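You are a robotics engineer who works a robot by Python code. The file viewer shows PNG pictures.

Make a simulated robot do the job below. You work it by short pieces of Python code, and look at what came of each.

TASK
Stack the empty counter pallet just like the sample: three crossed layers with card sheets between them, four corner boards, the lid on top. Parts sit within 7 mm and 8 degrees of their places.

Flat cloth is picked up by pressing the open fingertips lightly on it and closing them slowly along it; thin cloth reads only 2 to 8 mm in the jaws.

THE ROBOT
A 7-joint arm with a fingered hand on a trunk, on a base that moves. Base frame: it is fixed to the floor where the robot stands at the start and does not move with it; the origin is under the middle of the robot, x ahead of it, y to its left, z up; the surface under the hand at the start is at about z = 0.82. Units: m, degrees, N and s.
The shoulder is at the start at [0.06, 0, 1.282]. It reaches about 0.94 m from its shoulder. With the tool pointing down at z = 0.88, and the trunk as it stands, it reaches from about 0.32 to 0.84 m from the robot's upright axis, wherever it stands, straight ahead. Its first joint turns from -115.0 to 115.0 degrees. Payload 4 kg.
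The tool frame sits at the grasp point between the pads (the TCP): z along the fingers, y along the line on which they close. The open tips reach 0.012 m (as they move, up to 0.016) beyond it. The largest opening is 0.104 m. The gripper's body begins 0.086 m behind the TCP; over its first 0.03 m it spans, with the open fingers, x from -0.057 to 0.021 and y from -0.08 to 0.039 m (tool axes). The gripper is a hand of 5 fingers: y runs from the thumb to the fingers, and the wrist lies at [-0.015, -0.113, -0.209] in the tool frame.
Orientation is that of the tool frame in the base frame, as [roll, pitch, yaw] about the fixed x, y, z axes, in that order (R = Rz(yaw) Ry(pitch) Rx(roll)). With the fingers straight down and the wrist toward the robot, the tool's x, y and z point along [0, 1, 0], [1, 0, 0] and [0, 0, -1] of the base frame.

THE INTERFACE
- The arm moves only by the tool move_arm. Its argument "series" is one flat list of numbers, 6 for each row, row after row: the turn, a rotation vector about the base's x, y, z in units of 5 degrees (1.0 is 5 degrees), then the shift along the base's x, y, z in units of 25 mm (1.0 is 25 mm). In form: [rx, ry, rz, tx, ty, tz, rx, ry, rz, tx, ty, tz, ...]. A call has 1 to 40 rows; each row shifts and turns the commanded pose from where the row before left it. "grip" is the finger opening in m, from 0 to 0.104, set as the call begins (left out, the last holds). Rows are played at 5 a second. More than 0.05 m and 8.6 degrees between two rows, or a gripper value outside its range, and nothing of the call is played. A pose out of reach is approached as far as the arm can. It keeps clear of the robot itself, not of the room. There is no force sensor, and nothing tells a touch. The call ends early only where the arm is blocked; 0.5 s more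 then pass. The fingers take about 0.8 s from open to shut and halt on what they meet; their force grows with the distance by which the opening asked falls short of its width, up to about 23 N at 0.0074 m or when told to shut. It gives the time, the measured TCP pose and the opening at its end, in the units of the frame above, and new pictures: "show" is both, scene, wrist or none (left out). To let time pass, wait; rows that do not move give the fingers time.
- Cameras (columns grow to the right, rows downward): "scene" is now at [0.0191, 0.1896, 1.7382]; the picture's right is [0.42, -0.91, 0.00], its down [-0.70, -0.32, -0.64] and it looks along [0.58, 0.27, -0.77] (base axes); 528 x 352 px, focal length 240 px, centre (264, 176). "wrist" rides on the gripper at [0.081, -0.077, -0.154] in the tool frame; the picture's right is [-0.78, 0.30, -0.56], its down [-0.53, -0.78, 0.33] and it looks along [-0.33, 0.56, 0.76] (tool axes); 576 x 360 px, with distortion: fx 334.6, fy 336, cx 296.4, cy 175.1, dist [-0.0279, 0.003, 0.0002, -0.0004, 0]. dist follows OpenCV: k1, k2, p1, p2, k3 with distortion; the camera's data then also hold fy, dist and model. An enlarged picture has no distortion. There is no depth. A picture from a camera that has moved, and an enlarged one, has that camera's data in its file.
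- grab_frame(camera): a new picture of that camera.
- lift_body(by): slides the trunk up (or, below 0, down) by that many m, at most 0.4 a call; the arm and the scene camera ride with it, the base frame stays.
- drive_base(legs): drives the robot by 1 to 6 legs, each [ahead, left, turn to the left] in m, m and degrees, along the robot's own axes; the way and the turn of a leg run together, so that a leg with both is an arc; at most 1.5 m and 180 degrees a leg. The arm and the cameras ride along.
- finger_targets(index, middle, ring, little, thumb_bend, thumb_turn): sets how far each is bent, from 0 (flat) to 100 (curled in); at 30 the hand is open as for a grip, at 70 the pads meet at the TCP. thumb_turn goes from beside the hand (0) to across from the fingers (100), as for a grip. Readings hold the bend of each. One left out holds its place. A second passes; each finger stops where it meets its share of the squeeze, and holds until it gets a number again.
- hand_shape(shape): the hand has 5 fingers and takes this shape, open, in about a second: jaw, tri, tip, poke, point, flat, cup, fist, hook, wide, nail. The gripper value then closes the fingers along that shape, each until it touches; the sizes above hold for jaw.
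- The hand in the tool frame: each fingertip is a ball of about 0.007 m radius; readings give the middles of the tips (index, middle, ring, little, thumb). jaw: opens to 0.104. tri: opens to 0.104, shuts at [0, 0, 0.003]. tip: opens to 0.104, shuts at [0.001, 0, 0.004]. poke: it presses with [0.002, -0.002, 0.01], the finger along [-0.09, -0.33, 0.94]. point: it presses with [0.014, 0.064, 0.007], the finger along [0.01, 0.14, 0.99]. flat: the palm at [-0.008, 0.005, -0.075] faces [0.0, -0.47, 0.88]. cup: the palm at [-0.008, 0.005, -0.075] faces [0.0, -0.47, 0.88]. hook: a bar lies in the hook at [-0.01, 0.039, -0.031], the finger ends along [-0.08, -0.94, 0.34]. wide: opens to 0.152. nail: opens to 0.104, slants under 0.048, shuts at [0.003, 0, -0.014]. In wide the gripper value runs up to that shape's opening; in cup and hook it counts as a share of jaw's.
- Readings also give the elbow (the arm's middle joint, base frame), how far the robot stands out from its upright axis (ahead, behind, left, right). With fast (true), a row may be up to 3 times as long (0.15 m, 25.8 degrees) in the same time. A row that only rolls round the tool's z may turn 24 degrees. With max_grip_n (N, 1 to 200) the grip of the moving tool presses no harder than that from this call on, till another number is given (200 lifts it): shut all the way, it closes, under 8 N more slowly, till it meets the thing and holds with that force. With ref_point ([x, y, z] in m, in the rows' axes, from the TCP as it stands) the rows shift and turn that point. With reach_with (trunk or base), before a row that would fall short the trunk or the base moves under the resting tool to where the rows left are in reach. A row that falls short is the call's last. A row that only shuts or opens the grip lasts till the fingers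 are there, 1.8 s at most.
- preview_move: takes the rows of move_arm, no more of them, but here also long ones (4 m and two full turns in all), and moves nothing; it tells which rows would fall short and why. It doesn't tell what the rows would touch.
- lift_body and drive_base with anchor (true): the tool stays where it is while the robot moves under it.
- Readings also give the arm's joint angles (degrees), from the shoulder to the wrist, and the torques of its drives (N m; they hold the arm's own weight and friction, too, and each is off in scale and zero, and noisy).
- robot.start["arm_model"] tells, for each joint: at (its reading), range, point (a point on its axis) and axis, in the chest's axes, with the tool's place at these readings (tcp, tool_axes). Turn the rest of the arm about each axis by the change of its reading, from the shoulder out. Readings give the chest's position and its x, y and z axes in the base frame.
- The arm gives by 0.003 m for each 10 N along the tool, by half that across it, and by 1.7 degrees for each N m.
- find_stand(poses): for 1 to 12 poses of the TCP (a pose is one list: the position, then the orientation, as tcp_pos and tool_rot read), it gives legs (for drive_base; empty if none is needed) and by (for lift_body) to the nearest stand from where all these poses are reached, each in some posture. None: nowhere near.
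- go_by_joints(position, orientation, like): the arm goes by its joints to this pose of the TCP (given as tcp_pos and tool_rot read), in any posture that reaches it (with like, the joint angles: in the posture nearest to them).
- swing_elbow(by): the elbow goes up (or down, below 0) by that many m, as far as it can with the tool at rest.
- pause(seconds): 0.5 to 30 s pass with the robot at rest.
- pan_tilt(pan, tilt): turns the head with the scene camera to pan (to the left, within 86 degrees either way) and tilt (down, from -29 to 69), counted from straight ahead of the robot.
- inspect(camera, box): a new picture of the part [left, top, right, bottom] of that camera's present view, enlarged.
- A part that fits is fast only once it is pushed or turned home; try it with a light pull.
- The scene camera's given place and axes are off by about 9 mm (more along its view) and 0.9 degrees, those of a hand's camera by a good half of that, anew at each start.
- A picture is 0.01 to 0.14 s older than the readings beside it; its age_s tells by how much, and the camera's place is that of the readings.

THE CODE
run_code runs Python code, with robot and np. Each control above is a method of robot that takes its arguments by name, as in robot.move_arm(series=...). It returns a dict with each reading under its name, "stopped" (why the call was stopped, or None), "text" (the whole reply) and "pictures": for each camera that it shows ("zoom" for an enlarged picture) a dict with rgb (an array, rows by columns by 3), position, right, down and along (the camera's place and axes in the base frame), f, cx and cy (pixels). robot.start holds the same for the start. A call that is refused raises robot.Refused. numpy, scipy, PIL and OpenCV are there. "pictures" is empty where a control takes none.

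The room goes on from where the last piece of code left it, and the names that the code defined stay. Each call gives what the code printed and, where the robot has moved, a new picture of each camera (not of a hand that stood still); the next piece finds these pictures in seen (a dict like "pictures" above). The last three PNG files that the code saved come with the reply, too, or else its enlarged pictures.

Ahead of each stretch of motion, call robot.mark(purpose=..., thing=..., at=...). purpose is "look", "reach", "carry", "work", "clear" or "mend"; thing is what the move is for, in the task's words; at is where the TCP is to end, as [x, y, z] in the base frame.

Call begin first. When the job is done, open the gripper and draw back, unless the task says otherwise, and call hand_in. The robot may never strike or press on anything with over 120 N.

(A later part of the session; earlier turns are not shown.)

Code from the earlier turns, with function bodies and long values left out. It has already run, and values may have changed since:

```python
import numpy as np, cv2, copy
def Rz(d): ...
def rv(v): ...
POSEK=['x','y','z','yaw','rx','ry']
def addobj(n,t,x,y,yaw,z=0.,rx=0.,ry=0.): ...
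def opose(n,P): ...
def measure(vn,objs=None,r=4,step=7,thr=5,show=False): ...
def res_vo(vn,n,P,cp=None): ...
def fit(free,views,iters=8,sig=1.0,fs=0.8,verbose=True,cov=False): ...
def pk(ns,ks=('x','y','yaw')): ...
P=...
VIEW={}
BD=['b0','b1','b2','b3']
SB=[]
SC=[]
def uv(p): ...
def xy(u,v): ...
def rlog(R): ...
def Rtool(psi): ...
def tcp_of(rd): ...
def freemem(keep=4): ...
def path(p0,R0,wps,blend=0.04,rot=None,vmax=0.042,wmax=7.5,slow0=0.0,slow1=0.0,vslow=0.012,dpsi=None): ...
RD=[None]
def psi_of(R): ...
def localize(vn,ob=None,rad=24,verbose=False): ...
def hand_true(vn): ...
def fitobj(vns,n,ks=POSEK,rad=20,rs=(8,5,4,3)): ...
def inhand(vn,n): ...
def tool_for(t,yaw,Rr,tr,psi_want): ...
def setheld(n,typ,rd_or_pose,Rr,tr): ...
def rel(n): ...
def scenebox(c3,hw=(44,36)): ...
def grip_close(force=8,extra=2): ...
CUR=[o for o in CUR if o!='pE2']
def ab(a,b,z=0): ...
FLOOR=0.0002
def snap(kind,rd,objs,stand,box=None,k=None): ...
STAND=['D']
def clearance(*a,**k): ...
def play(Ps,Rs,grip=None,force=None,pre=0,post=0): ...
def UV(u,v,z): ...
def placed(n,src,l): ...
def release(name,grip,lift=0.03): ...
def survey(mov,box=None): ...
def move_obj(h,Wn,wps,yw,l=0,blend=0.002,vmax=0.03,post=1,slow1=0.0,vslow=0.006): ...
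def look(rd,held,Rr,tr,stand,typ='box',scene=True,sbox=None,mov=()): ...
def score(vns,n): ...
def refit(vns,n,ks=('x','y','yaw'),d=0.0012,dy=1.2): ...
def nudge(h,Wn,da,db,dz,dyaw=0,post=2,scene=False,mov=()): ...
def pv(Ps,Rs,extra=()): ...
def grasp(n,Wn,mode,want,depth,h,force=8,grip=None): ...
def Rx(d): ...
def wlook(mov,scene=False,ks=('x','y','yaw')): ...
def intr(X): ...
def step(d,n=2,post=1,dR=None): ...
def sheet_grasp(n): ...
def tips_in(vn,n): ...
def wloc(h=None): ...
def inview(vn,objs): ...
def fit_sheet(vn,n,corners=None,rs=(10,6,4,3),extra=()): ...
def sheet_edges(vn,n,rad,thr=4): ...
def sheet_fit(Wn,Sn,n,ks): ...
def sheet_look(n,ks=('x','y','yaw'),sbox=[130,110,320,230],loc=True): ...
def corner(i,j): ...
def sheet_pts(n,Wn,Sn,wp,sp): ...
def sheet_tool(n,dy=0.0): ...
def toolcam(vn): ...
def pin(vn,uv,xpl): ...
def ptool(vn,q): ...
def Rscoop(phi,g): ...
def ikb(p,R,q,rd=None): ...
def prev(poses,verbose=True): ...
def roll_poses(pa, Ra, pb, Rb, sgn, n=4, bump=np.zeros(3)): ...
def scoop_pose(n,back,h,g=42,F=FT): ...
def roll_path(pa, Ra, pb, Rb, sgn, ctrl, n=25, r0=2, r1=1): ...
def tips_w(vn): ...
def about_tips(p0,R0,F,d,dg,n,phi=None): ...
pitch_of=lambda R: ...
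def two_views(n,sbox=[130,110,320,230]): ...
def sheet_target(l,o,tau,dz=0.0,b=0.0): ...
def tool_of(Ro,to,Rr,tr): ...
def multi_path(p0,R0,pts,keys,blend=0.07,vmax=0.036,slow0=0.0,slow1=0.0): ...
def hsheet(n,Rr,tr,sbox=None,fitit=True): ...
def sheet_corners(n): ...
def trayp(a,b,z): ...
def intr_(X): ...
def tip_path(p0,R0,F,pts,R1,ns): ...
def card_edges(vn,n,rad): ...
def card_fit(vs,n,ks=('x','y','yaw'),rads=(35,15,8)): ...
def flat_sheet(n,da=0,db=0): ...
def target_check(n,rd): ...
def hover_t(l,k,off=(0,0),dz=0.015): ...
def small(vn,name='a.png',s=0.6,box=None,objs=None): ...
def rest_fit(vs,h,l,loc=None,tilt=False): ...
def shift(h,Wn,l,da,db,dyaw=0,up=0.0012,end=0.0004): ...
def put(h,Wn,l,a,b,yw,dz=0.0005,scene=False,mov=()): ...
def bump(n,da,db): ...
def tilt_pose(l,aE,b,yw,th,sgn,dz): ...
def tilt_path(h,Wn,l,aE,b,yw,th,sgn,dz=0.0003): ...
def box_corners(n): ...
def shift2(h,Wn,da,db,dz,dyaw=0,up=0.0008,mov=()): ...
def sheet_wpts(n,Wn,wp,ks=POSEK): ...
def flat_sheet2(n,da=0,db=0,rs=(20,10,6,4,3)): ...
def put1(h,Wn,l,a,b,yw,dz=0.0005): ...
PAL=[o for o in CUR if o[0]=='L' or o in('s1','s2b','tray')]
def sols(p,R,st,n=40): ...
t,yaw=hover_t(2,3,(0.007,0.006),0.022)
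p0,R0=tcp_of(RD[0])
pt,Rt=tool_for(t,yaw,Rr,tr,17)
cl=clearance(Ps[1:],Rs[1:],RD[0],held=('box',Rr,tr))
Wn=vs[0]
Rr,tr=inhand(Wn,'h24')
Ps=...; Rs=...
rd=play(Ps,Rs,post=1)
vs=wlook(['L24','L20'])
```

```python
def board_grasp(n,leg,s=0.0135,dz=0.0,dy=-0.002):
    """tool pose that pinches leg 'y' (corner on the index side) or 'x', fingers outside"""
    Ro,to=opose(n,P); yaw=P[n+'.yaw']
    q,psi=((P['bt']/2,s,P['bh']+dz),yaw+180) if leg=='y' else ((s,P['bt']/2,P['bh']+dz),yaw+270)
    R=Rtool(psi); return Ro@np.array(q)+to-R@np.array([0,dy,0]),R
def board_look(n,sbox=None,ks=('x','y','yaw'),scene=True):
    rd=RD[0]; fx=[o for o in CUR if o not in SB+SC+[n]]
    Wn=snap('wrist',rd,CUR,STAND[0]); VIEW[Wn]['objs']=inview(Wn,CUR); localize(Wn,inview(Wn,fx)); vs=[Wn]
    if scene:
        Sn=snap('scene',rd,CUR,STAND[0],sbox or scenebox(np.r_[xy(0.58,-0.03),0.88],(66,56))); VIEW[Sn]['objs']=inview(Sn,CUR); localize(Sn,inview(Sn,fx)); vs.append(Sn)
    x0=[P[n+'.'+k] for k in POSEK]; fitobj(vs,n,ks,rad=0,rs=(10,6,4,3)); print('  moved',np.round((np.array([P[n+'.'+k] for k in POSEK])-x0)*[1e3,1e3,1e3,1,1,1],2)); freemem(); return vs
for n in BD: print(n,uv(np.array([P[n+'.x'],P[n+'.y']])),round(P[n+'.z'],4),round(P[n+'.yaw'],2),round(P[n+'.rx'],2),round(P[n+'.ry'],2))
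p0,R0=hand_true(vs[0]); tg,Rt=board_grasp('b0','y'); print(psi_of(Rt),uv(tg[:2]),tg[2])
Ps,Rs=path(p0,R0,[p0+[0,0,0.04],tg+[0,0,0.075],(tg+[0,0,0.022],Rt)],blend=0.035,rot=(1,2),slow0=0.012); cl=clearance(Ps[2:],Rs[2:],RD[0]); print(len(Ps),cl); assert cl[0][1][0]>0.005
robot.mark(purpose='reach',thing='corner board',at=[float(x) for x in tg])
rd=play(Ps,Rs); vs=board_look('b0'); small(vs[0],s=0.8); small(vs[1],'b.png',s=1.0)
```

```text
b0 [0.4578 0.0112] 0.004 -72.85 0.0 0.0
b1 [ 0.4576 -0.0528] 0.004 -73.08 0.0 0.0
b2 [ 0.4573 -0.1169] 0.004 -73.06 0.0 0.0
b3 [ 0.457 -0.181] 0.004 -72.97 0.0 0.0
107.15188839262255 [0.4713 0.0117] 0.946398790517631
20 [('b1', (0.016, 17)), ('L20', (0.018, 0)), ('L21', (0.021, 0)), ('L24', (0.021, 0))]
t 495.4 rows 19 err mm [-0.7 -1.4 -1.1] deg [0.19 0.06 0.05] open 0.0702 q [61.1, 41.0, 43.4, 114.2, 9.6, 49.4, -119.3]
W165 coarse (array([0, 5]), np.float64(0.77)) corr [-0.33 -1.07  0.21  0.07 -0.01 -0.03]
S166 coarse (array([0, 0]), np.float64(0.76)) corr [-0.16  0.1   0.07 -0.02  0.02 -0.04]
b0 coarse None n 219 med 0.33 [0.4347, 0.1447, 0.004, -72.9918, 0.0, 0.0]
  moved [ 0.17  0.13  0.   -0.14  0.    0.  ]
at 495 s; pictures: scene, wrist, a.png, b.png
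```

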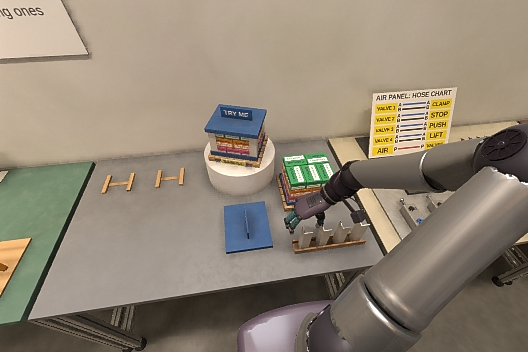

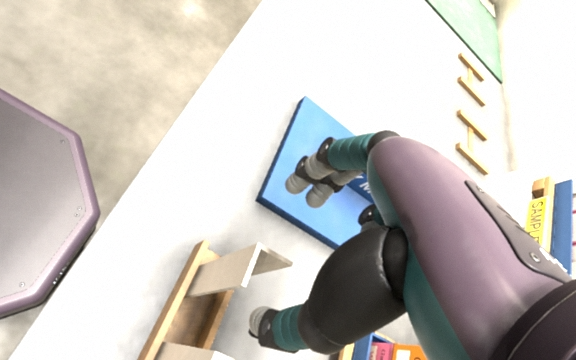

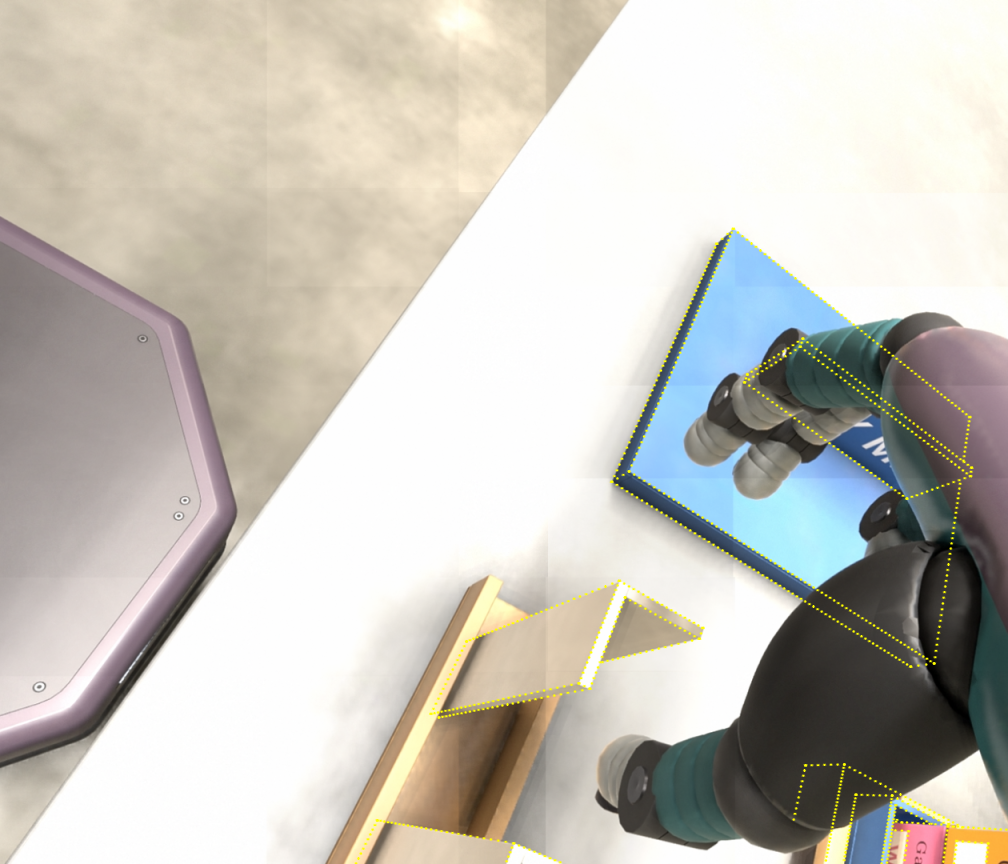

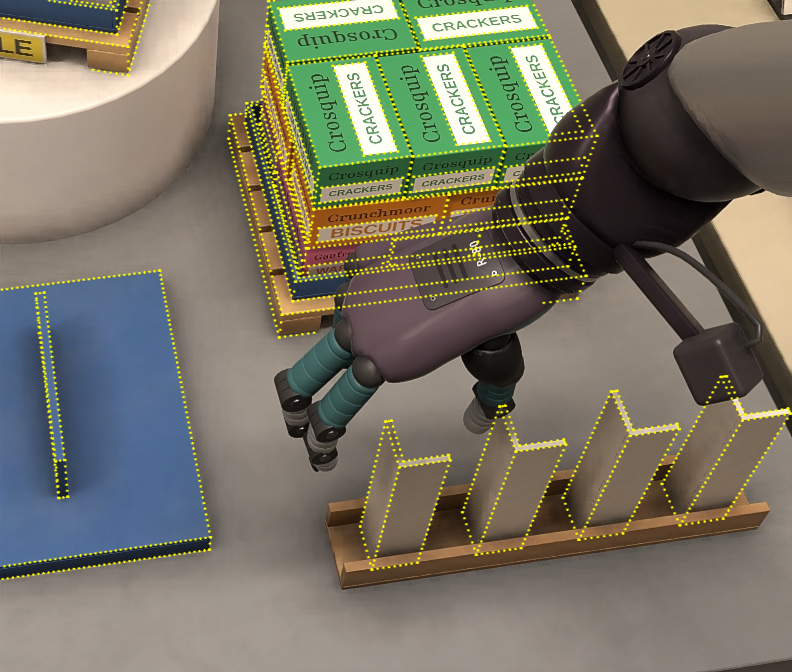

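```python
def board_take(n,Wn,leg,grip=0.022,force=8):
    p0,R0=hand_true(Wn); tg,Rt=board_grasp(n,leg)
    Ps,Rs=path(p0,R0,[tg+[0,0,0.013],(tg,Rt)],blend=0.002,rot=(0,1),slow1=0.02,vslow=0.007)
    rd=play(Ps,Rs,grip=grip,force=force,post=1); Wn=wloc(); print(' before closing',tips_in(Wn,n)[[0,1,4]].tolist()); return Wn
def board_fit(vs,n,rs=(10,6,4,3)):
    for r_ in rs:
        for v in vs: measure(v,[n],r=r_ if VIEW[v]['kind']=='wrist' else max(2,r_//2),thr=3)
        cv=fit(pk([n],POSEK),vs,iters=3,fs=max(0.8,r_/4),verbose=False,cov=True)
    print('  ',n,[(len(res_vo(v,n,P)),float(np.median(np.abs(res_vo(v,n,P))).round(2))) for v in vs if n in VIEW[v]['obs']],'sd',[round(float(x)*(1000 if i<3 else 1),2) for i,x in enumerate(cv.values())])
def board_held(n,Rr=None,tr=None,sbox=None,scene=True):
    rd=RD[0]; fx=[o for o in CUR if o not in SB+SC+[n,'s1','s2b']]; ob=list(dict.fromkeys(CUR+[n]))
    if Rr is not None: setheld(n,'board',rd,Rr,tr)
    Wn=snap('wrist',rd,ob,STAND[0]); VIEW[Wn]['objs']=inview(Wn,ob); localize(Wn,inview(Wn,fx)); vs=[Wn]
    if Rr is not None: setheld(n,'board',hand_true(Wn),Rr,tr)
    board_fit(vs,n,(16,10,6,4))
    if scene:
        Sn=snap('scene',rd,ob,STAND[0],sbox or scenebox(np.r_[xy(0.62,-0.05),0.9],(66,60))); VIEW[Sn]['objs']=inview(Sn,ob); localize(Sn,inview(Sn,fx)); vs.append(Sn); board_fit(vs,n,(6,4,3))
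    Ro=opose(n,P)[0]; print('  tilt',np.round([P[n+'.rx'],P[n+'.ry'],P[n+'.yaw']],2),'z',round(P[n+'.z'],4),'tips',tips_in(Wn,n)[[0,1,4]].tolist()); freemem(); return vs
Wn=board_take('b0',vs[0],'y'); small(Wn,box=[450,550,1000,1080],s=1.2)
```

```text
t 496.9 rows 5 err mm [-0.3  1.1 -1.1] deg [ 0.16  0.15 -0.01] open 0.0233 q [59.5, 44.4, 41.7, 113.7, 8.3, 46.4, -119.5]
W167 coarse (array([-2,  4]), np.float64(0.73)) corr [ 0.45 -0.93 -0.12 -0.02  0.04  0.06]
 before closing [[-15.0, 6.4, 119.5], [-16.4, 23.5, 119.4], [14.1, 15.2, 120.6]]
at 497 s; pictures: scene, wrist, a.png
```

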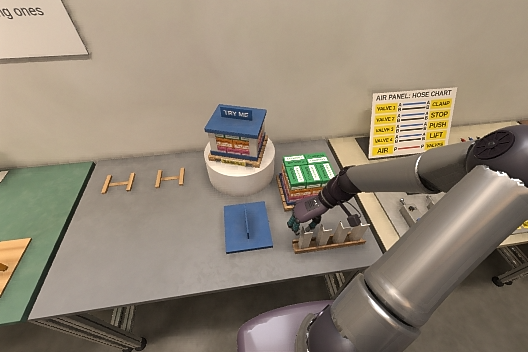

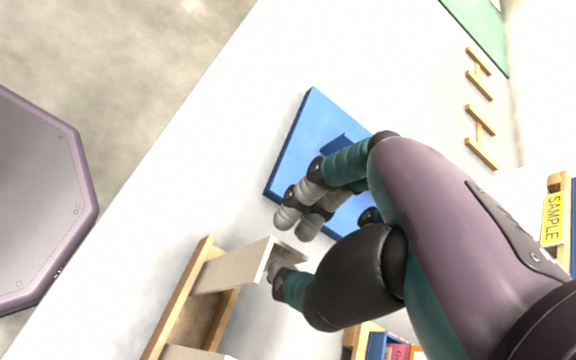

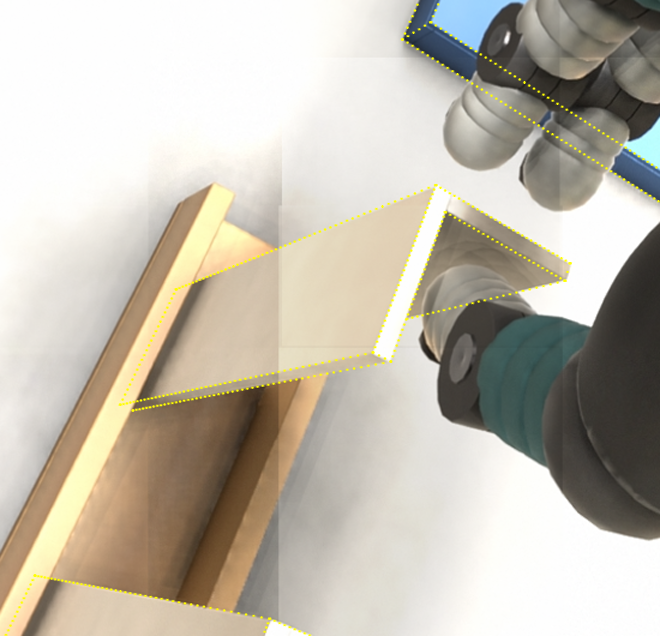

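```python
def board_shut(n,Wn,leg,force=8,want=(0.014,0.1185)):
    t=tips_in(Wn,n)[[0,1,4]]/1000; k=1 if leg=='y' else 0; d=np.zeros(3); d[k]=want[0]-(t[0,k]+t[1,k]+2*t[2,k])/4; d[2]=want[1]-(t[0,2]+t[1,2])/2
    D=opose(n,P)[0]@d; print(' adjust',d*1000)
    if np.abs(d).max()>0.0009:
        p0,R0=hand_true(Wn); play(np.array([p0,p0+D]),[R0,R0])
    grip_close(force,3); vs=board_held(n); Rr,tr=inhand(vs[0],n)
    if n in CUR: CUR.remove(n)
    return vs,Rr,tr
vs,Rr,tr=board_shut('b0',Wn,'y'); small(vs[0],box=[450,550,1000,1080],s=1.2); small(vs[1],'b.png',s=0.9)
```

```text
adjust [ 0.    -1.075 -0.95 ]
t 497.7 rows 1 err mm [-0.8 -0.  -0.3] deg [-0.02  0.01 -0.14] open 0.0216 q [59.6, 44.4, 41.8, 114.0, 8.2, 46.2, -119.7]
closed t 499.6 open 0.0001 tips [[0.0086, 0.0066, 0.0028], [-0.0087, 0.0069, 0.004], [-0.0002, -0.0069, 0.0032]]
W168 coarse (array([-2,  2]), np.float64(0.86)) corr [ 0.25 -0.34 -0.2   0.07  0.01  0.03]
   b0 [(128, 0.92)] sd [0.34, 0.6, 1.93, 0.43, 0.27, 0.15]
S169 coarse (array([0, 0]), np.float64(0.78)) corr [-0.23  0.16  0.15 -0.02  0.02 -0.04]
   b0 [(136, 0.35), (22, 0.5)] sd [0.22, 0.35, 1.17, 0.37, 0.18, 0.1]
  tilt [ -2.78  -1.9  -72.38] z 0.0007 tips [[-3.5, 3.2, 122.4], [-3.8, 20.4, 120.9], [10.0, 11.8, 121.0]]
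at 500 s; pictures: scene, wrist, a.png, b.png
```

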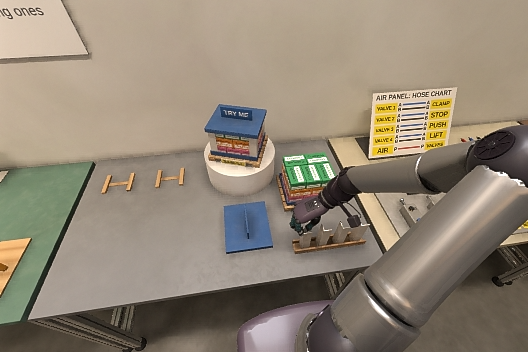

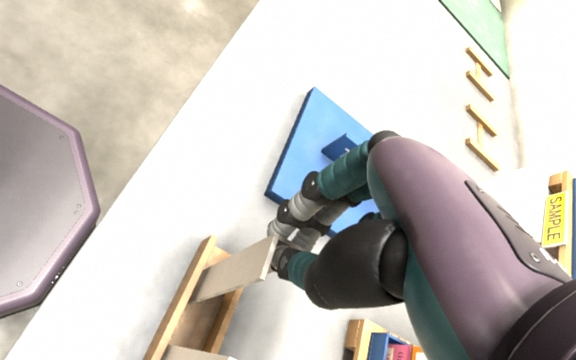

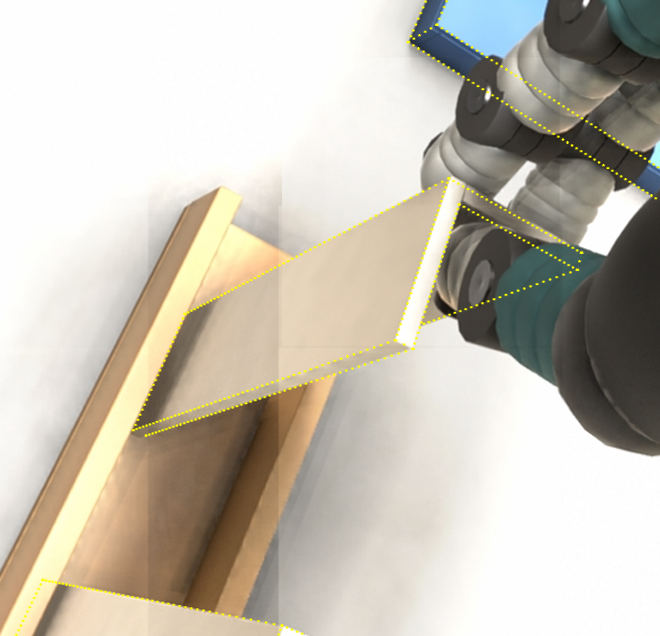

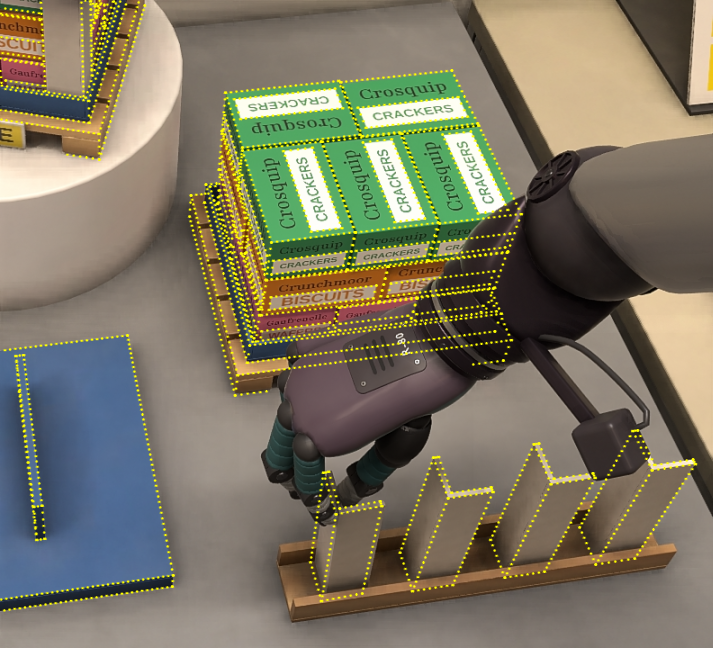

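```python
CORN={'FL':(-1,1,-90),'FR':(-1,-1,0),'BR':(1,-1,90),'BL':(1,1,180)}
def board_pose(k,ia,ib,z,lean=(0,0)):
    """inner faces of the foot at |a|=ia, |b|=ib; the top leans outward by lean (deg) along a and b"""
    sa,sb,yw=CORN[k]; T=rv(ab(-sb*lean[1],sa*lean[0],0)); return T@Rz(P['tray.yaw']+yw),trayp(sa*(ia+P['bt']),sb*(ib+P['bt']),z)
def board_rel(n,k):
    sa,sb,yw=CORN[k]; Ro,to=opose(n,P); t,l,h=P['bt'],P['bl'],P['bh']; out={}
    for nm,z in (('foot',0),('top',h)):
        X=intr_(np.array([[t,t,z],[l,t,z],[t,l,z]])@Ro.T+to)*[sa,sb,1]; ia,ib=(2,1) if yw in(0,180) else (1,2)
        out[nm]='a %.1f/%.1f b %.1f/%.1f z %.1f'%(X[0,0],X[ia,0],X[0,1],X[ib,1],X[0,2])
    print('  ',n,k,out,'yaw %.2f'%((P[n+'.yaw']-P['tray.yaw']-yw+180)%360-180)); return out
P['b0.z']=0.004; VIEW[vs[0]]['obs'].pop('b0',None)
for r_ in (8,5,3): measure(vs[0],['b0'],r=r_,thr=3); measure(vs[1],['b0'],r=3,thr=3); fit(pk(['b0'],('x','y','yaw','rx','ry')),vs,iters=3,fs=r_/4,verbose=False)
print(tips_in(vs[0],'b0')[[0,1,4]].tolist(),P['b0.rx'],P['b0.ry']); Rr,tr=inhand(vs[0],'b0')
p0,R0=hand_true(vs[0]); ph,Rh=tool_of(*board_pose('FL',0.084,0.099,0.032),Rr,tr); Ro,to=opose('b0',P); up=Ro[:,2]*[0,0,1]
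Ps,Rs=path(p0,R0,[p0+[0,0,0.064],(ph,Rh)],blend=0.025,rot=(1,2),slow0=0.015,slow1=0.015,vmax=0.036); cl=clearance(Ps[2:],Rs[2:],RD[0],held=('board',Rr,tr)); print(len(Ps),cl); assert cl[0][1][0]>0.005
robot.mark(purpose='carry',thing='corner board',at=[float(x) for x in tool_of(*board_pose('FL',0.0735,0.0885,0.011),Rr,tr)[0]])
rd=play(Ps,Rs); vs=board_held('b0',Rr,tr); board_rel('b0','FL'); small(vs[0],box=[300,500,1000,1080],s=1.2); small(vs[1],'b.png',s=1.2,objs=['b0','tray'])
```

```text
[[-3.2, 2.8, 119.3], [-3.4, 20.1, 117.9], [10.3, 11.5, 117.8]] -3.578460411010644 -1.5103872562370646
12 [('L00', (0.01, 7)), ('L20', (0.01, 7)), ('L13', (0.011, 7)), ('s2b', (0.013, 7))]
t 502.3 rows 11 err mm [-0.4  1.7  0.1] deg [-0.1   0.04  0.05] open 0.0001 q [42.1, 54.2, 40.4, 78.6, 8.8, 65.4, -106.4]
W170 coarse (array([0, 2]), np.float64(0.87)) corr [-0.29 -0.56  0.76  0.    0.02 -0.09]
   b0 [(137, 0.28)] sd [0.2, 0.42, 1.31, 0.34, 0.18, 0.11]
S171 coarse (array([0, 0]), np.float64(0.72)) corr [-0.34 -0.21  0.2  -0.04  0.02 -0.05]
   b0 [(135, 0.25), (60, 0.19)] sd [0.13, 0.19, 0.44, 0.26, 0.13, 0.07]
  tilt [  0.17   0.64 -71.5 ] z 0.0645 tips [[-5.6, 4.7, 118.1], [-5.4, 22.0, 116.9], [8.1, 13.1, 116.8]]
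   b0 FL {'foot': 'a 87.1/86.4 b 98.5/99.2 z 33.6', 'top': 'a 85.9/85.2 b 97.8/98.4 z 156.6'} yaw 1.53
at 502 s; pictures: scene, wrist, a.png, b.png
```

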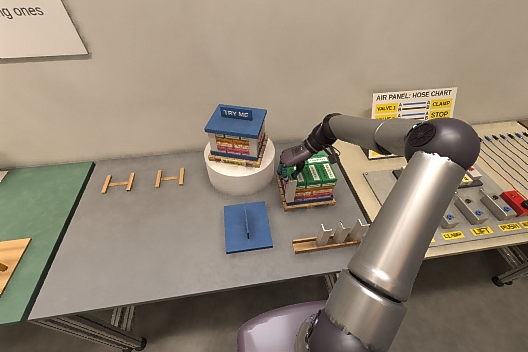

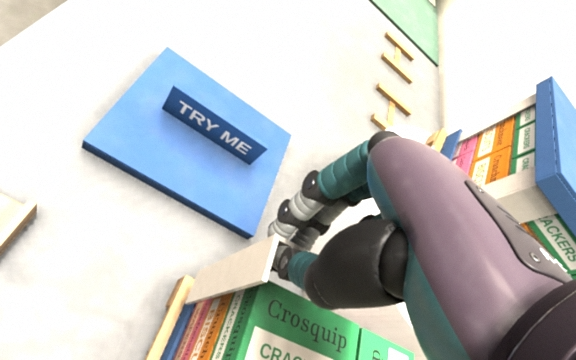

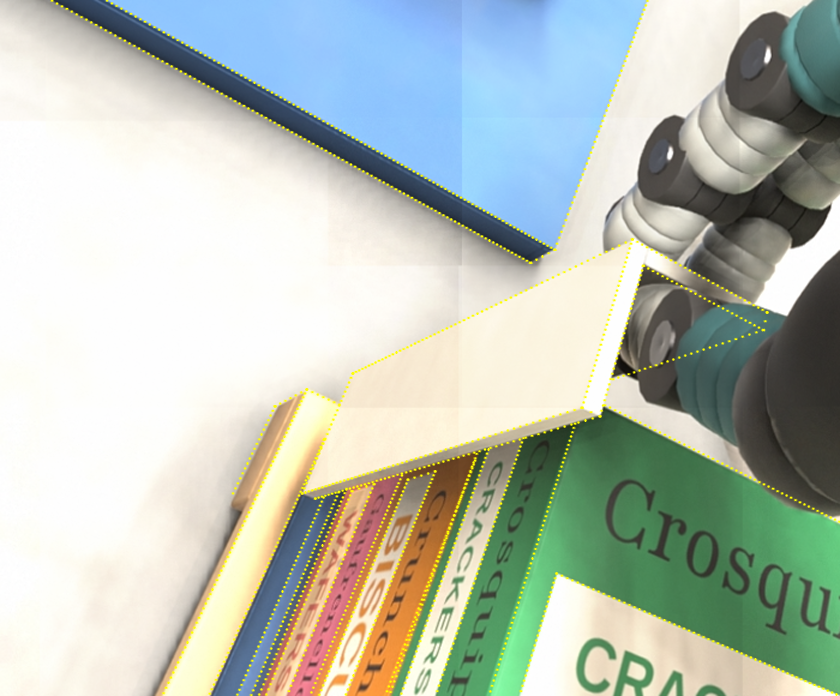

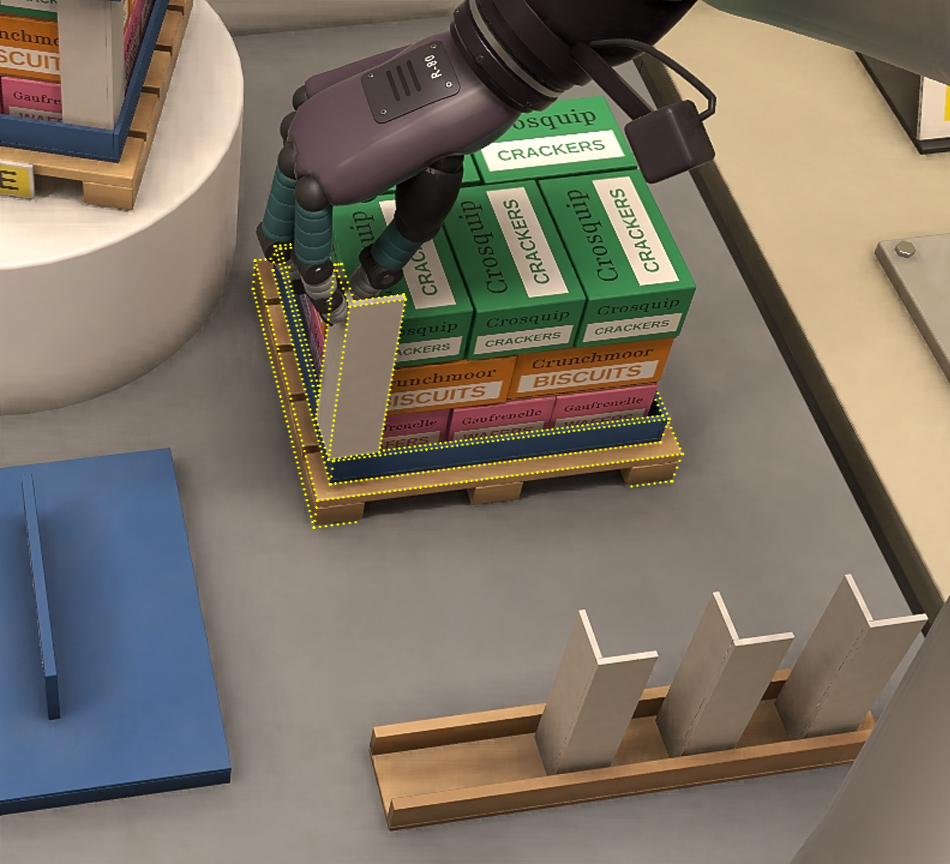

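```python
def board_move(n,Wn,k,wps,lean,ns):
    Rr,tr=inhand(Wn,n); p0,R0=hand_true(Wn); Ps=[p0];Rs=[R0]
    for (ia,ib,z),m in zip(wps,ns):
        p,R=tool_of(*board_pose(k,ia,ib,z,lean),Rr,tr); pa,Ra=Ps[-1],Rs[-1]; w=np.degrees(rlog(R@Ra.T))
        for s in np.linspace(0,1,m+1)[1:]: Ps.append(pa+(p-pa)*s); Rs.append(rv(w*s)@Ra)
    return np.array(Ps),Rs,Rr,tr
Ps,Rs,Rr,tr=board_move('b0',vs[0],'FL',[(0.078,0.093,0.027),(0.0729,0.0879,0.0225)],(1.2,1.2),[2,3])
rd=play(Ps,Rs,post=1); vs=board_held('b0',Rr,tr); board_rel('b0','FL'); print(intr_(tips_w(vs[0])[[4]])); small(vs[0],box=[300,500,1000,1080],s=1.2); small(vs[1],'b.png',s=2.2,box=[200,200,480,450],objs=['b0','tray'])
```

```text
t 503.6 rows 6 err mm [ 0.3 -0.3 -1. ] deg [ 0.23 -0.07 -0.43] open 0.0001 q [42.1, 54.9, 39.8, 78.5, 8.3, 62.0, -106.9]
W172 coarse (array([-4,  1]), np.float64(0.89)) corr [ 0.53 -0.28  0.32 -0.03  0.1  -0.01]
   b0 [(119, 0.22)] sd [0.3, 0.52, 1.67, 0.49, 0.2, 0.14]
S173 coarse (array([0, 0]), np.float64(0.72)) corr [-0.42 -0.15  0.31 -0.03  0.03 -0.05]
   b0 [(135, 0.24), (56, 0.24)] sd [0.15, 0.21, 0.49, 0.29, 0.14, 0.09]
  tilt [ -0.31  -1.59 -73.32] z 0.053 tips [[-5.7, 4.8, 117.9], [-5.4, 22.1, 116.7], [8.1, 13.1, 116.7]]
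   b0 FL {'foot': 'a 72.2/72.3 b 88.1/87.9 z 22.3', 'top': 'a 75.3/75.4 b 89.7/89.6 z 145.3'} yaw -0.28
[[-65.2547  84.6831 139.2644]]
at 504 s; pictures: scene, wrist, a.png, b.png
```

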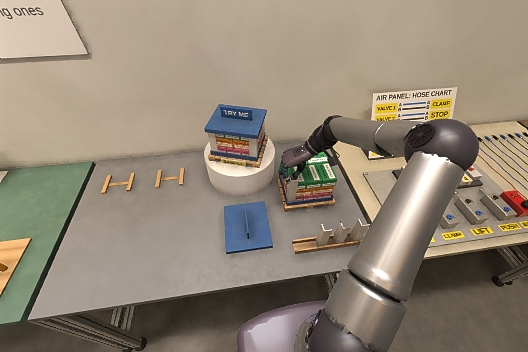

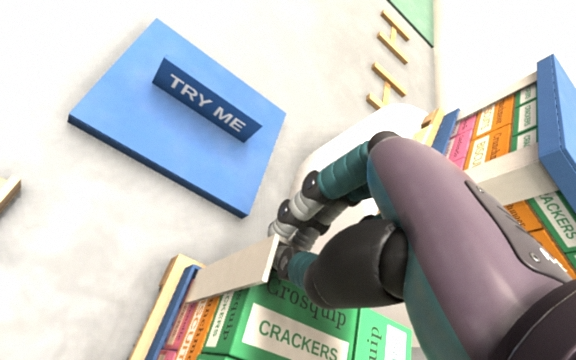

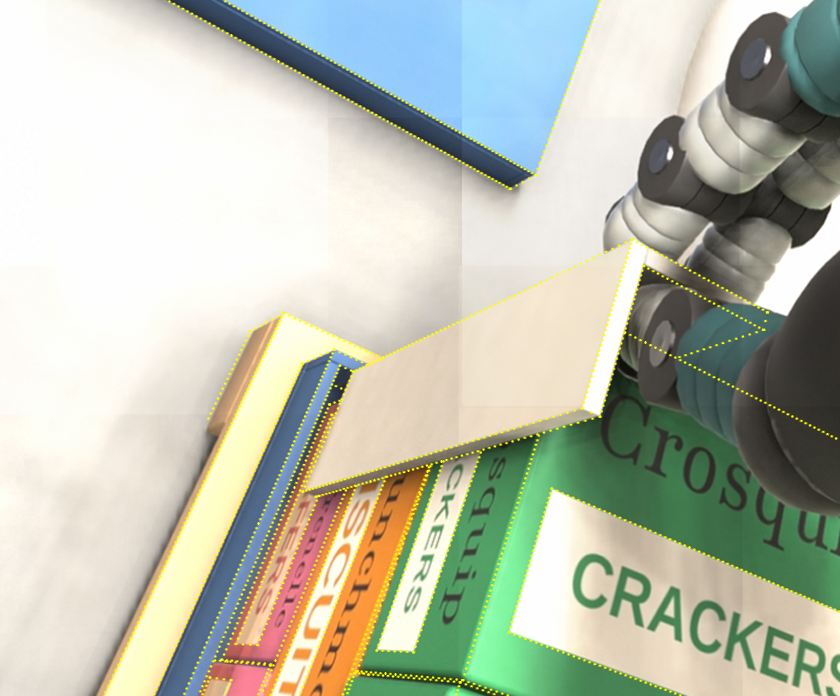

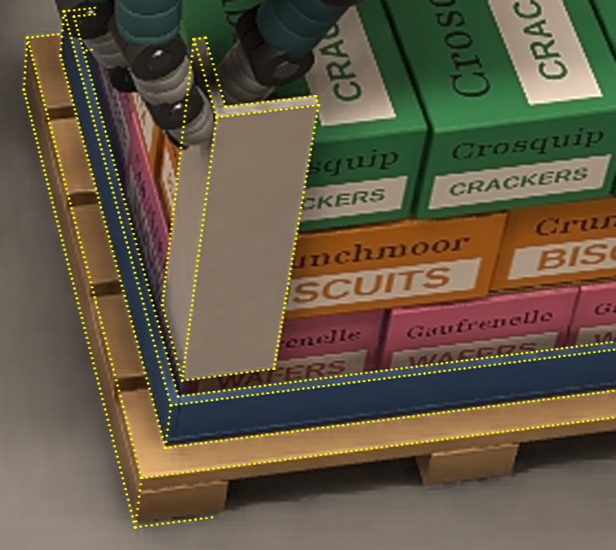

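```python
def board_down(n,Wn,k,da=0,db=0,zth=0.1306):
    Rr,tr=inhand(Wn,n); p0,R0=hand_true(Wn); dz=zth-intr_(tips_w(Wn)[[4]])[0,2]/1000
    Ps=np.array([p0+ab(da*min(1,2*s),db*min(1,2*s),dz*s) for s in (0,0.4,0.75,1)]); rd=play(Ps,[R0]*4,post=1)
    vs=board_held(n,Rr,tr); board_rel(n,k); print(intr_(tips_w(vs[0])[[4]])); return vs
vs=board_down('b0',vs[0],'FL'); small(vs[0],box=[300,500,1000,1080],s=1.0); small(vs[1],'b.png',s=2.2,box=[200,200,480,450],objs=[])
```

```text
t 504.5 rows 4 err mm [-0.3  0.1  2.3] deg [-0.06  0.09 -0.06] open 0.0001 q [42.0, 55.6, 39.6, 78.4, 8.1, 61.4, -107.1]
W174 coarse (array([ 3, -1]), np.float64(0.88)) corr [-0.73  1.11  0.6   0.11 -0.03  0.09]
   b0 [(102, 0.17)] sd [0.47, 0.88, 2.77, 0.83, 0.24, 0.17]
S175 coarse (array([0, 0]), np.float64(0.72)) corr [-0.32 -0.23  0.25 -0.04  0.02 -0.04]
   b0 [(122, 0.36), (54, 0.17)] sd [0.16, 0.22, 0.52, 0.32, 0.15, 0.1]
  tilt [ -0.17  -1.85 -75.18] z 0.0465 tips [[-5.2, 4.5, 118.3], [-5.5, 21.8, 117.0], [8.3, 13.2, 117.1]]
   b0 FL {'foot': 'a 71.2/72.1 b 88.7/87.7 z 15.8', 'top': 'a 74.9/75.8 b 90.2/89.2 z 138.8'} yaw -2.14
[[-64.8917  84.5927 133.1857]]
at 505 s; pictures: scene, wrist, a.png, b.png
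```

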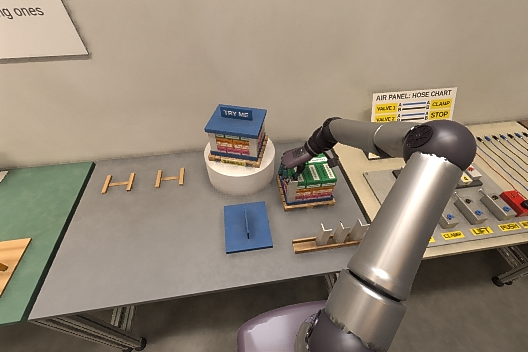

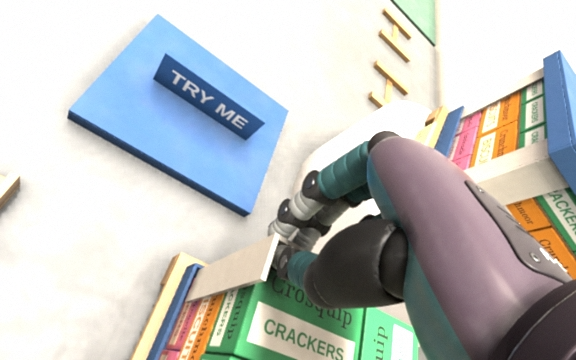

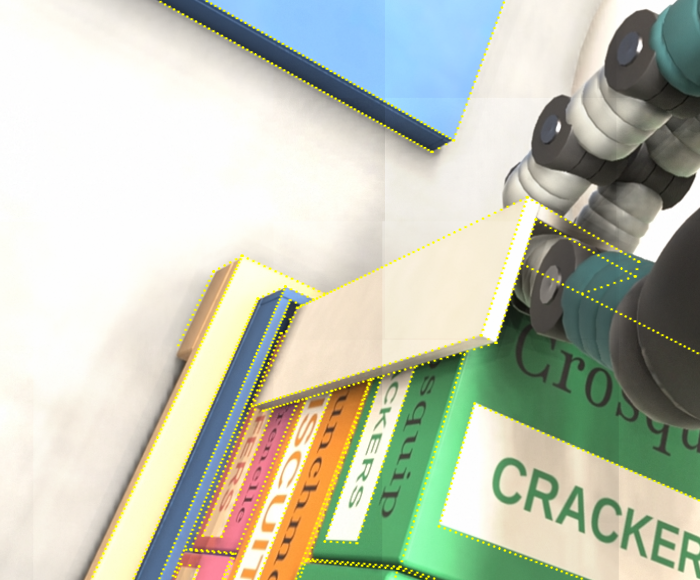

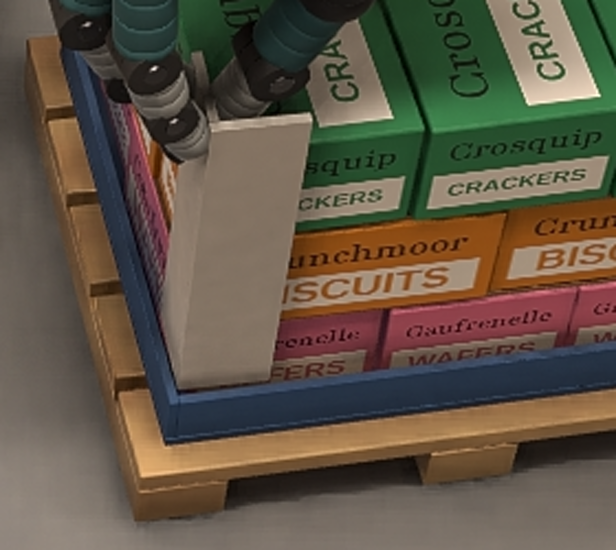

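```python
vs=board_down('b0',vs[0],'FL',zth=0.1304); small(vs[1],'b.png',s=2.0,box=[200,200,480,450],objs=[])
```

```text
t 505.7 rows 4 err mm [0.2 1.  2.2] deg [-0.29 -0.04  0.1 ] open 0.0001 q [41.7, 55.8, 39.5, 78.2, 8.0, 61.4, -107.0]
W176 coarse (array([5, 2]), np.float64(0.73)) corr [-2.28  0.11 -0.29  0.1   0.2   0.04]
   b0 [(99, 0.16)] sd [0.41, 0.77, 2.42, 0.68, 0.24, 0.17]
S177 coarse (array([ 0, -1]), np.float64(0.71)) corr [-0.38 -0.18  0.12 -0.04  0.03 -0.04]
   b0 [(118, 0.23), (54, 0.37)] sd [0.15, 0.22, 0.56, 0.32, 0.15, 0.09]
  tilt [ -0.29  -1.84 -75.21] z 0.045 tips [[-4.8, 3.7, 116.6], [-5.0, 21.7, 117.1], [7.2, 12.8, 117.6]]
   b0 FL {'foot': 'a 70.3/71.2 b 89.0/88.0 z 14.3', 'top': 'a 73.9/74.8 b 90.7/89.8 z 137.3'} yaw -2.17
[[-64.3057  86.2962 132.1984]]
at 506 s; pictures: scene, wrist, b.png
```

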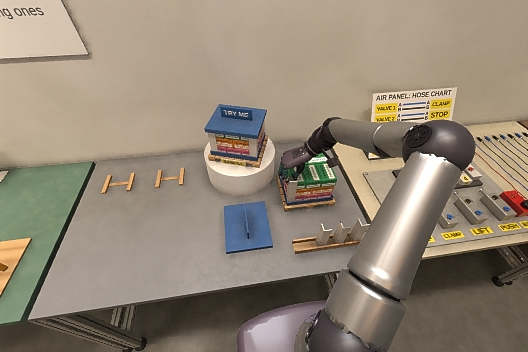

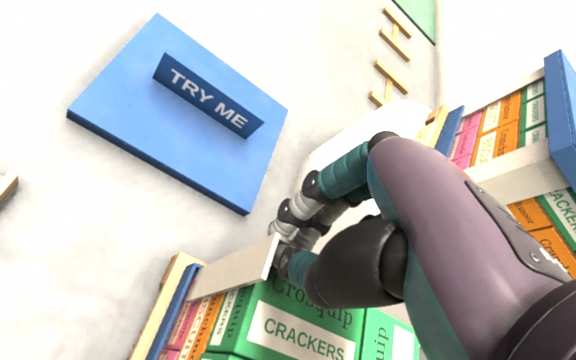

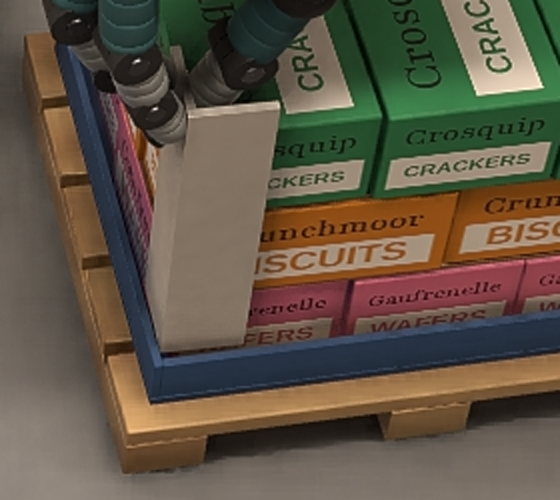

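```python
p0,R0=tcp_of(RD[0]); robot.mark(purpose='clear',thing='corner board',at=[float(x) for x in p0+[0,0,0.04]])
rd=robot.finger_targets(index=60,middle=60); RD[0]=rd; print(rd['fingertips'],rd['bend'],rd['tcp_pos'])
def board_set(n,k,ia=0.0735,ib=0.0885):
    Ro,to=board_pose(k,ia,ib,FLOOR); addobj(n,'board',to[0],to[1],P['tray.yaw']+CORN[k][2],to[2]-P['zt'],0,0)
    if n not in CUR: CUR.append(n)
board_set('b0','FL'); vs=board_held('b0'); board_rel('b0','FL'); small(vs[0],box=[300,500,1000,1080],s=1.0); small(vs[1],'b.png',s=2.0,box=[200,200,480,450],objs=[])
```

```text
[[0.0096, 0.0159, 0.0045], [-0.0082, 0.0184, 0.0037], [-0.0244, -0.0049, -0.0648], [-0.036, -0.0063, -0.0712], [-0.0008, -0.0028, 0.0016]] [62.0, 61.0, 100.0, 100.0, 72.0, 100.0] [0.6223, 0.208, 0.9844]
W178 coarse (array([3, 1]), np.float64(0.73)) corr [-1.66  0.09  0.88  0.09  0.18 -0.03]
   b0 [(127, 0.76)] sd [0.86, 1.27, 1.53, 0.68, 0.63, 0.46]
S179 coarse (array([-1,  0]), np.float64(0.66)) corr [-0.04  0.16  0.11 -0.02  0.02  0.  ]
   b0 [(128, 0.65), (29, 0.99)] sd [0.21, 0.27, 0.74, 0.42, 0.17, 0.1]
  tilt [  1.37  -1.59 -72.11] z 0.0386 tips [[-17.0, 6.7, 122.8], [-18.4, 24.6, 123.6], [2.4, 16.0, 125.1]]
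   b0 FL {'foot': 'a 72.0/71.6 b 89.2/89.5 z 7.9', 'top': 'a 76.1/75.7 b 87.3/87.7 z 130.8'} yaw 0.93
at 507 s; pictures: scene, wrist, a.png, b.png
```

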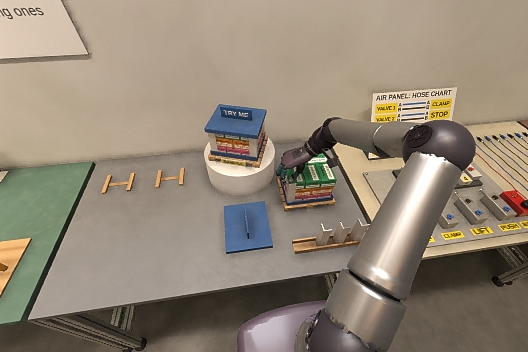

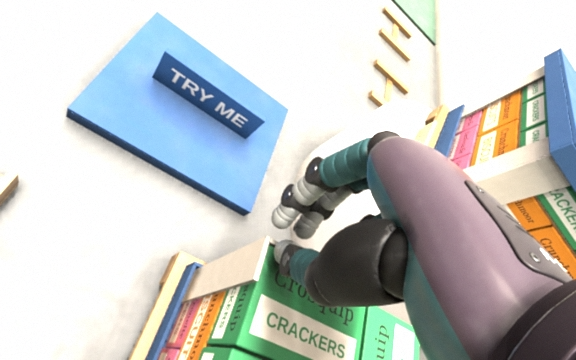

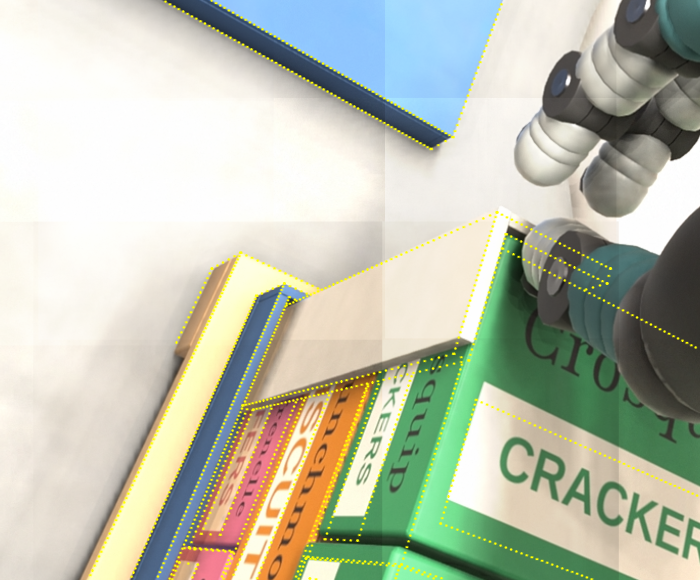

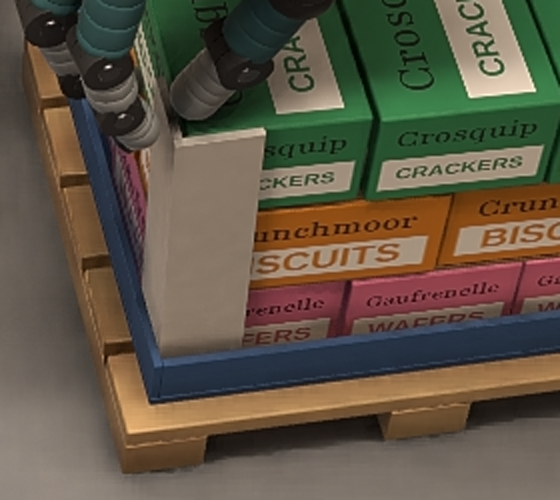

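```python
Wn,Sn=vs
localize(Wn,[o for o in VIEW[Wn]['objs'] if o in('tray','lid','L00','L01','L13','L21','Stray','Slid')],rad=8)
localize(Sn,[o for o in VIEW[Sn]['objs'] if o not in SB+SC+['L20','b0','s1','s2b']],rad=6)
bump('L20',0,0.003); refit(vs,'L20',d=0.0015,dy=1.5); print(box_corners('L20'))
sv={k:P[k] for k in pk(['L20'],POSEK)}; fitobj(vs,'L20',rad=0,rs=(5,4,3)); print(rel('L20')); 
def board_fit2(vs,n,ks=('x','y','yaw','rx','ry'),rs=(14,10,6,4,3)):
    for r_ in rs:
        for v in vs: measure(v,[n],r=r_ if VIEW[v]['kind']=='wrist' else max(2,r_//2),thr=3)
        fit(pk([n],ks),vs,iters=3,fs=max(0.8,r_/4),verbose=False)
    print('  ',n,[(len(res_vo(v,n,P)),float(np.median(np.abs(res_vo(v,n,P))).round(2))) for v in vs if n in VIEW[v]['obs']])
board_set('b0','FL',0.073,0.0885); w=ab(-1.6,-1.0,0); P['b0.rx'],P['b0.ry']=w[0],w[1]; board_fit2(vs,'b0'); board_rel('b0','FL')
print(intr_(tips_w(Wn)[[0,1,4]]).round(1)); small(vs[0],box=[400,600,1200,1080],s=1.3); small(vs[1],'b.png',s=2.0,box=[200,120,560,450])
```

```text
W178 coarse (array([ 0, -1]), np.float64(0.84)) corr [-1.66  0.11  0.91  0.09  0.18 -0.03]
S179 coarse (array([0, 0]), np.float64(0.68)) corr [-0.03  0.19  0.13 -0.01  0.02  0.  ]
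   L20 rel [-29.24  61.54  83.4   -1.57   0.     0.  ] n 189 med 0.66
[[-73.4, 33.8, 83.4], [-71.8, 91.6, 83.4], [13.4, 31.4, 83.4], [15.0, 89.3, 83.4]]
L20 coarse None n 190 med 0.21 [0.6641, 0.1891, 0.1133, 15.3767, -0.2106, -0.3081]
[-28.7   61.55  82.49  -1.59  -0.29  -0.23]
   b0 [(89, 0.39), (39, 0.7)]
   b0 FL {'foot': 'a 69.8/69.7 b 89.8/89.9 z 0.4', 'top': 'a 75.5/75.5 b 90.7/90.7 z 123.3'} yaw 0.14
[[-72.9 107.6 131. ]
 [-55.1 109.3 132.4]
 [-63.4  88.3 133.3]]
at 507 s; pictures: a.png, b.png
```

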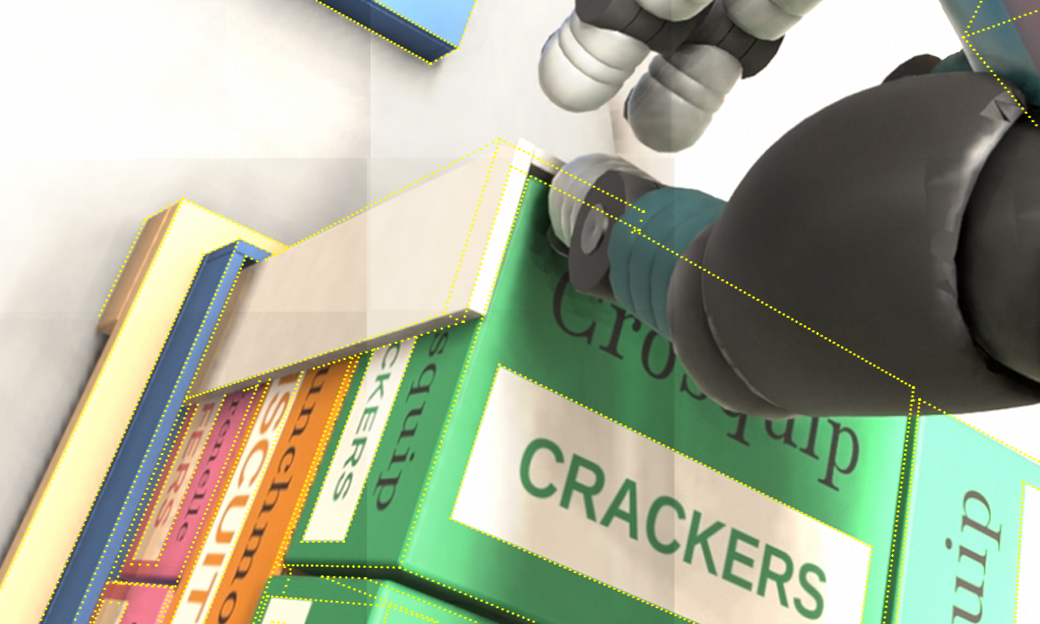

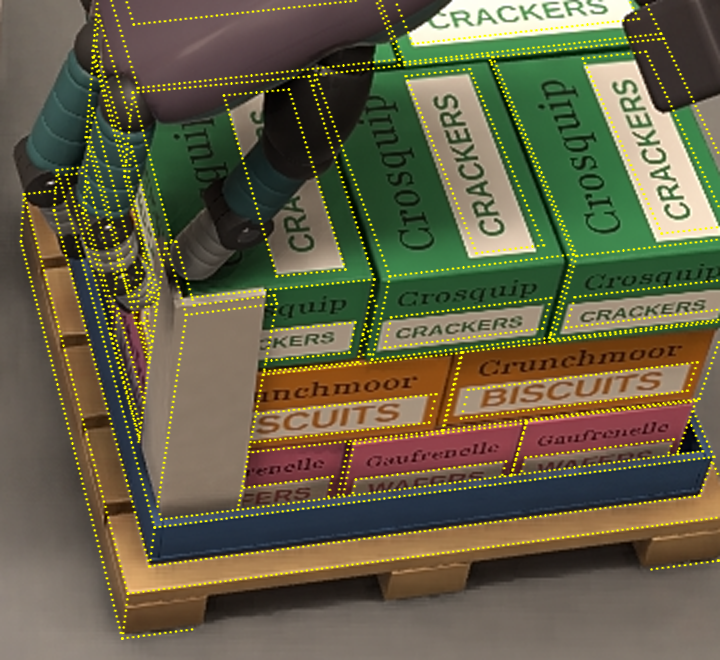

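```python
p0,R0=hand_true(Wn); robot.mark(purpose='mend',thing='green cracker box',at=[float(x) for x in p0+ab(0,-0.0045,0.0015)])
Ps=np.array([p0,p0+ab(0,-0.002,0.001),p0+ab(0,-0.0045,0.0015)]); rd=play(Ps,[R0]*3,post=1); print(rd['fingertips'][4])
def corner_look(mov,excl=()):
    rd=RD[0]; fx=[o for o in CUR if o not in SB+SC+list(mov)+list(excl)+['s1','s2b']]
    Wn=snap('wrist',rd,CUR,STAND[0]); VIEW[Wn]['objs']=inview(Wn,CUR); localize(Wn,inview(Wn,fx))
    Sn=snap('scene',rd,CUR,STAND[0],scenebox(np.r_[xy(0.62,-0.05),0.9],(66,60))); VIEW[Sn]['objs']=inview(Sn,CUR); localize(Sn,inview(Sn,fx)); freemem(); return [Wn,Sn]
vs=corner_look(['L20','b0']); bump('L20',0,-0.0012); P['L20.yaw']+=0.8; P['L20.rx']=P['L20.ry']=0; P['L20.z']=P['L21.z']-0.0005; refit(vs,'L20',d=0.0015,dy=1.5); print(box_corners('L20'),intr_(tips_w(vs[0])[[4]]).round(1))
small(vs[0],box=[400,600,1200,1080],s=1.3,objs=['L20','L21','tray'])
```

```text
t 508.1 rows 3 err mm [-1.2  0.2 -1.3] deg [-0.09  0.17  0.05] open 0.007 q [42.2, 55.8, 39.5, 78.2, 8.0, 61.7, -107.4]
[0.0002, -0.0022, 0.0013]
W180 coarse (array([1, 1]), np.float64(0.8)) corr [-0.75  0.06 -0.63  0.04  0.15  0.05]
S181 coarse (array([0, 0]), np.float64(0.71)) corr [-0.13  0.05  0.09 -0.02  0.02  0.  ]
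   L20 rel [-29.44  60.98  82.9   -0.82   0.     0.  ] n 189 med 0.31
[[-73.3, 32.7, 82.9], [-72.4, 90.5, 82.9], [13.6, 31.4, 82.9], [14.4, 89.3, 82.9]] [[-65.6  85.9 134. ]]
at 508 s; pictures: scene, wrist, a.png
```

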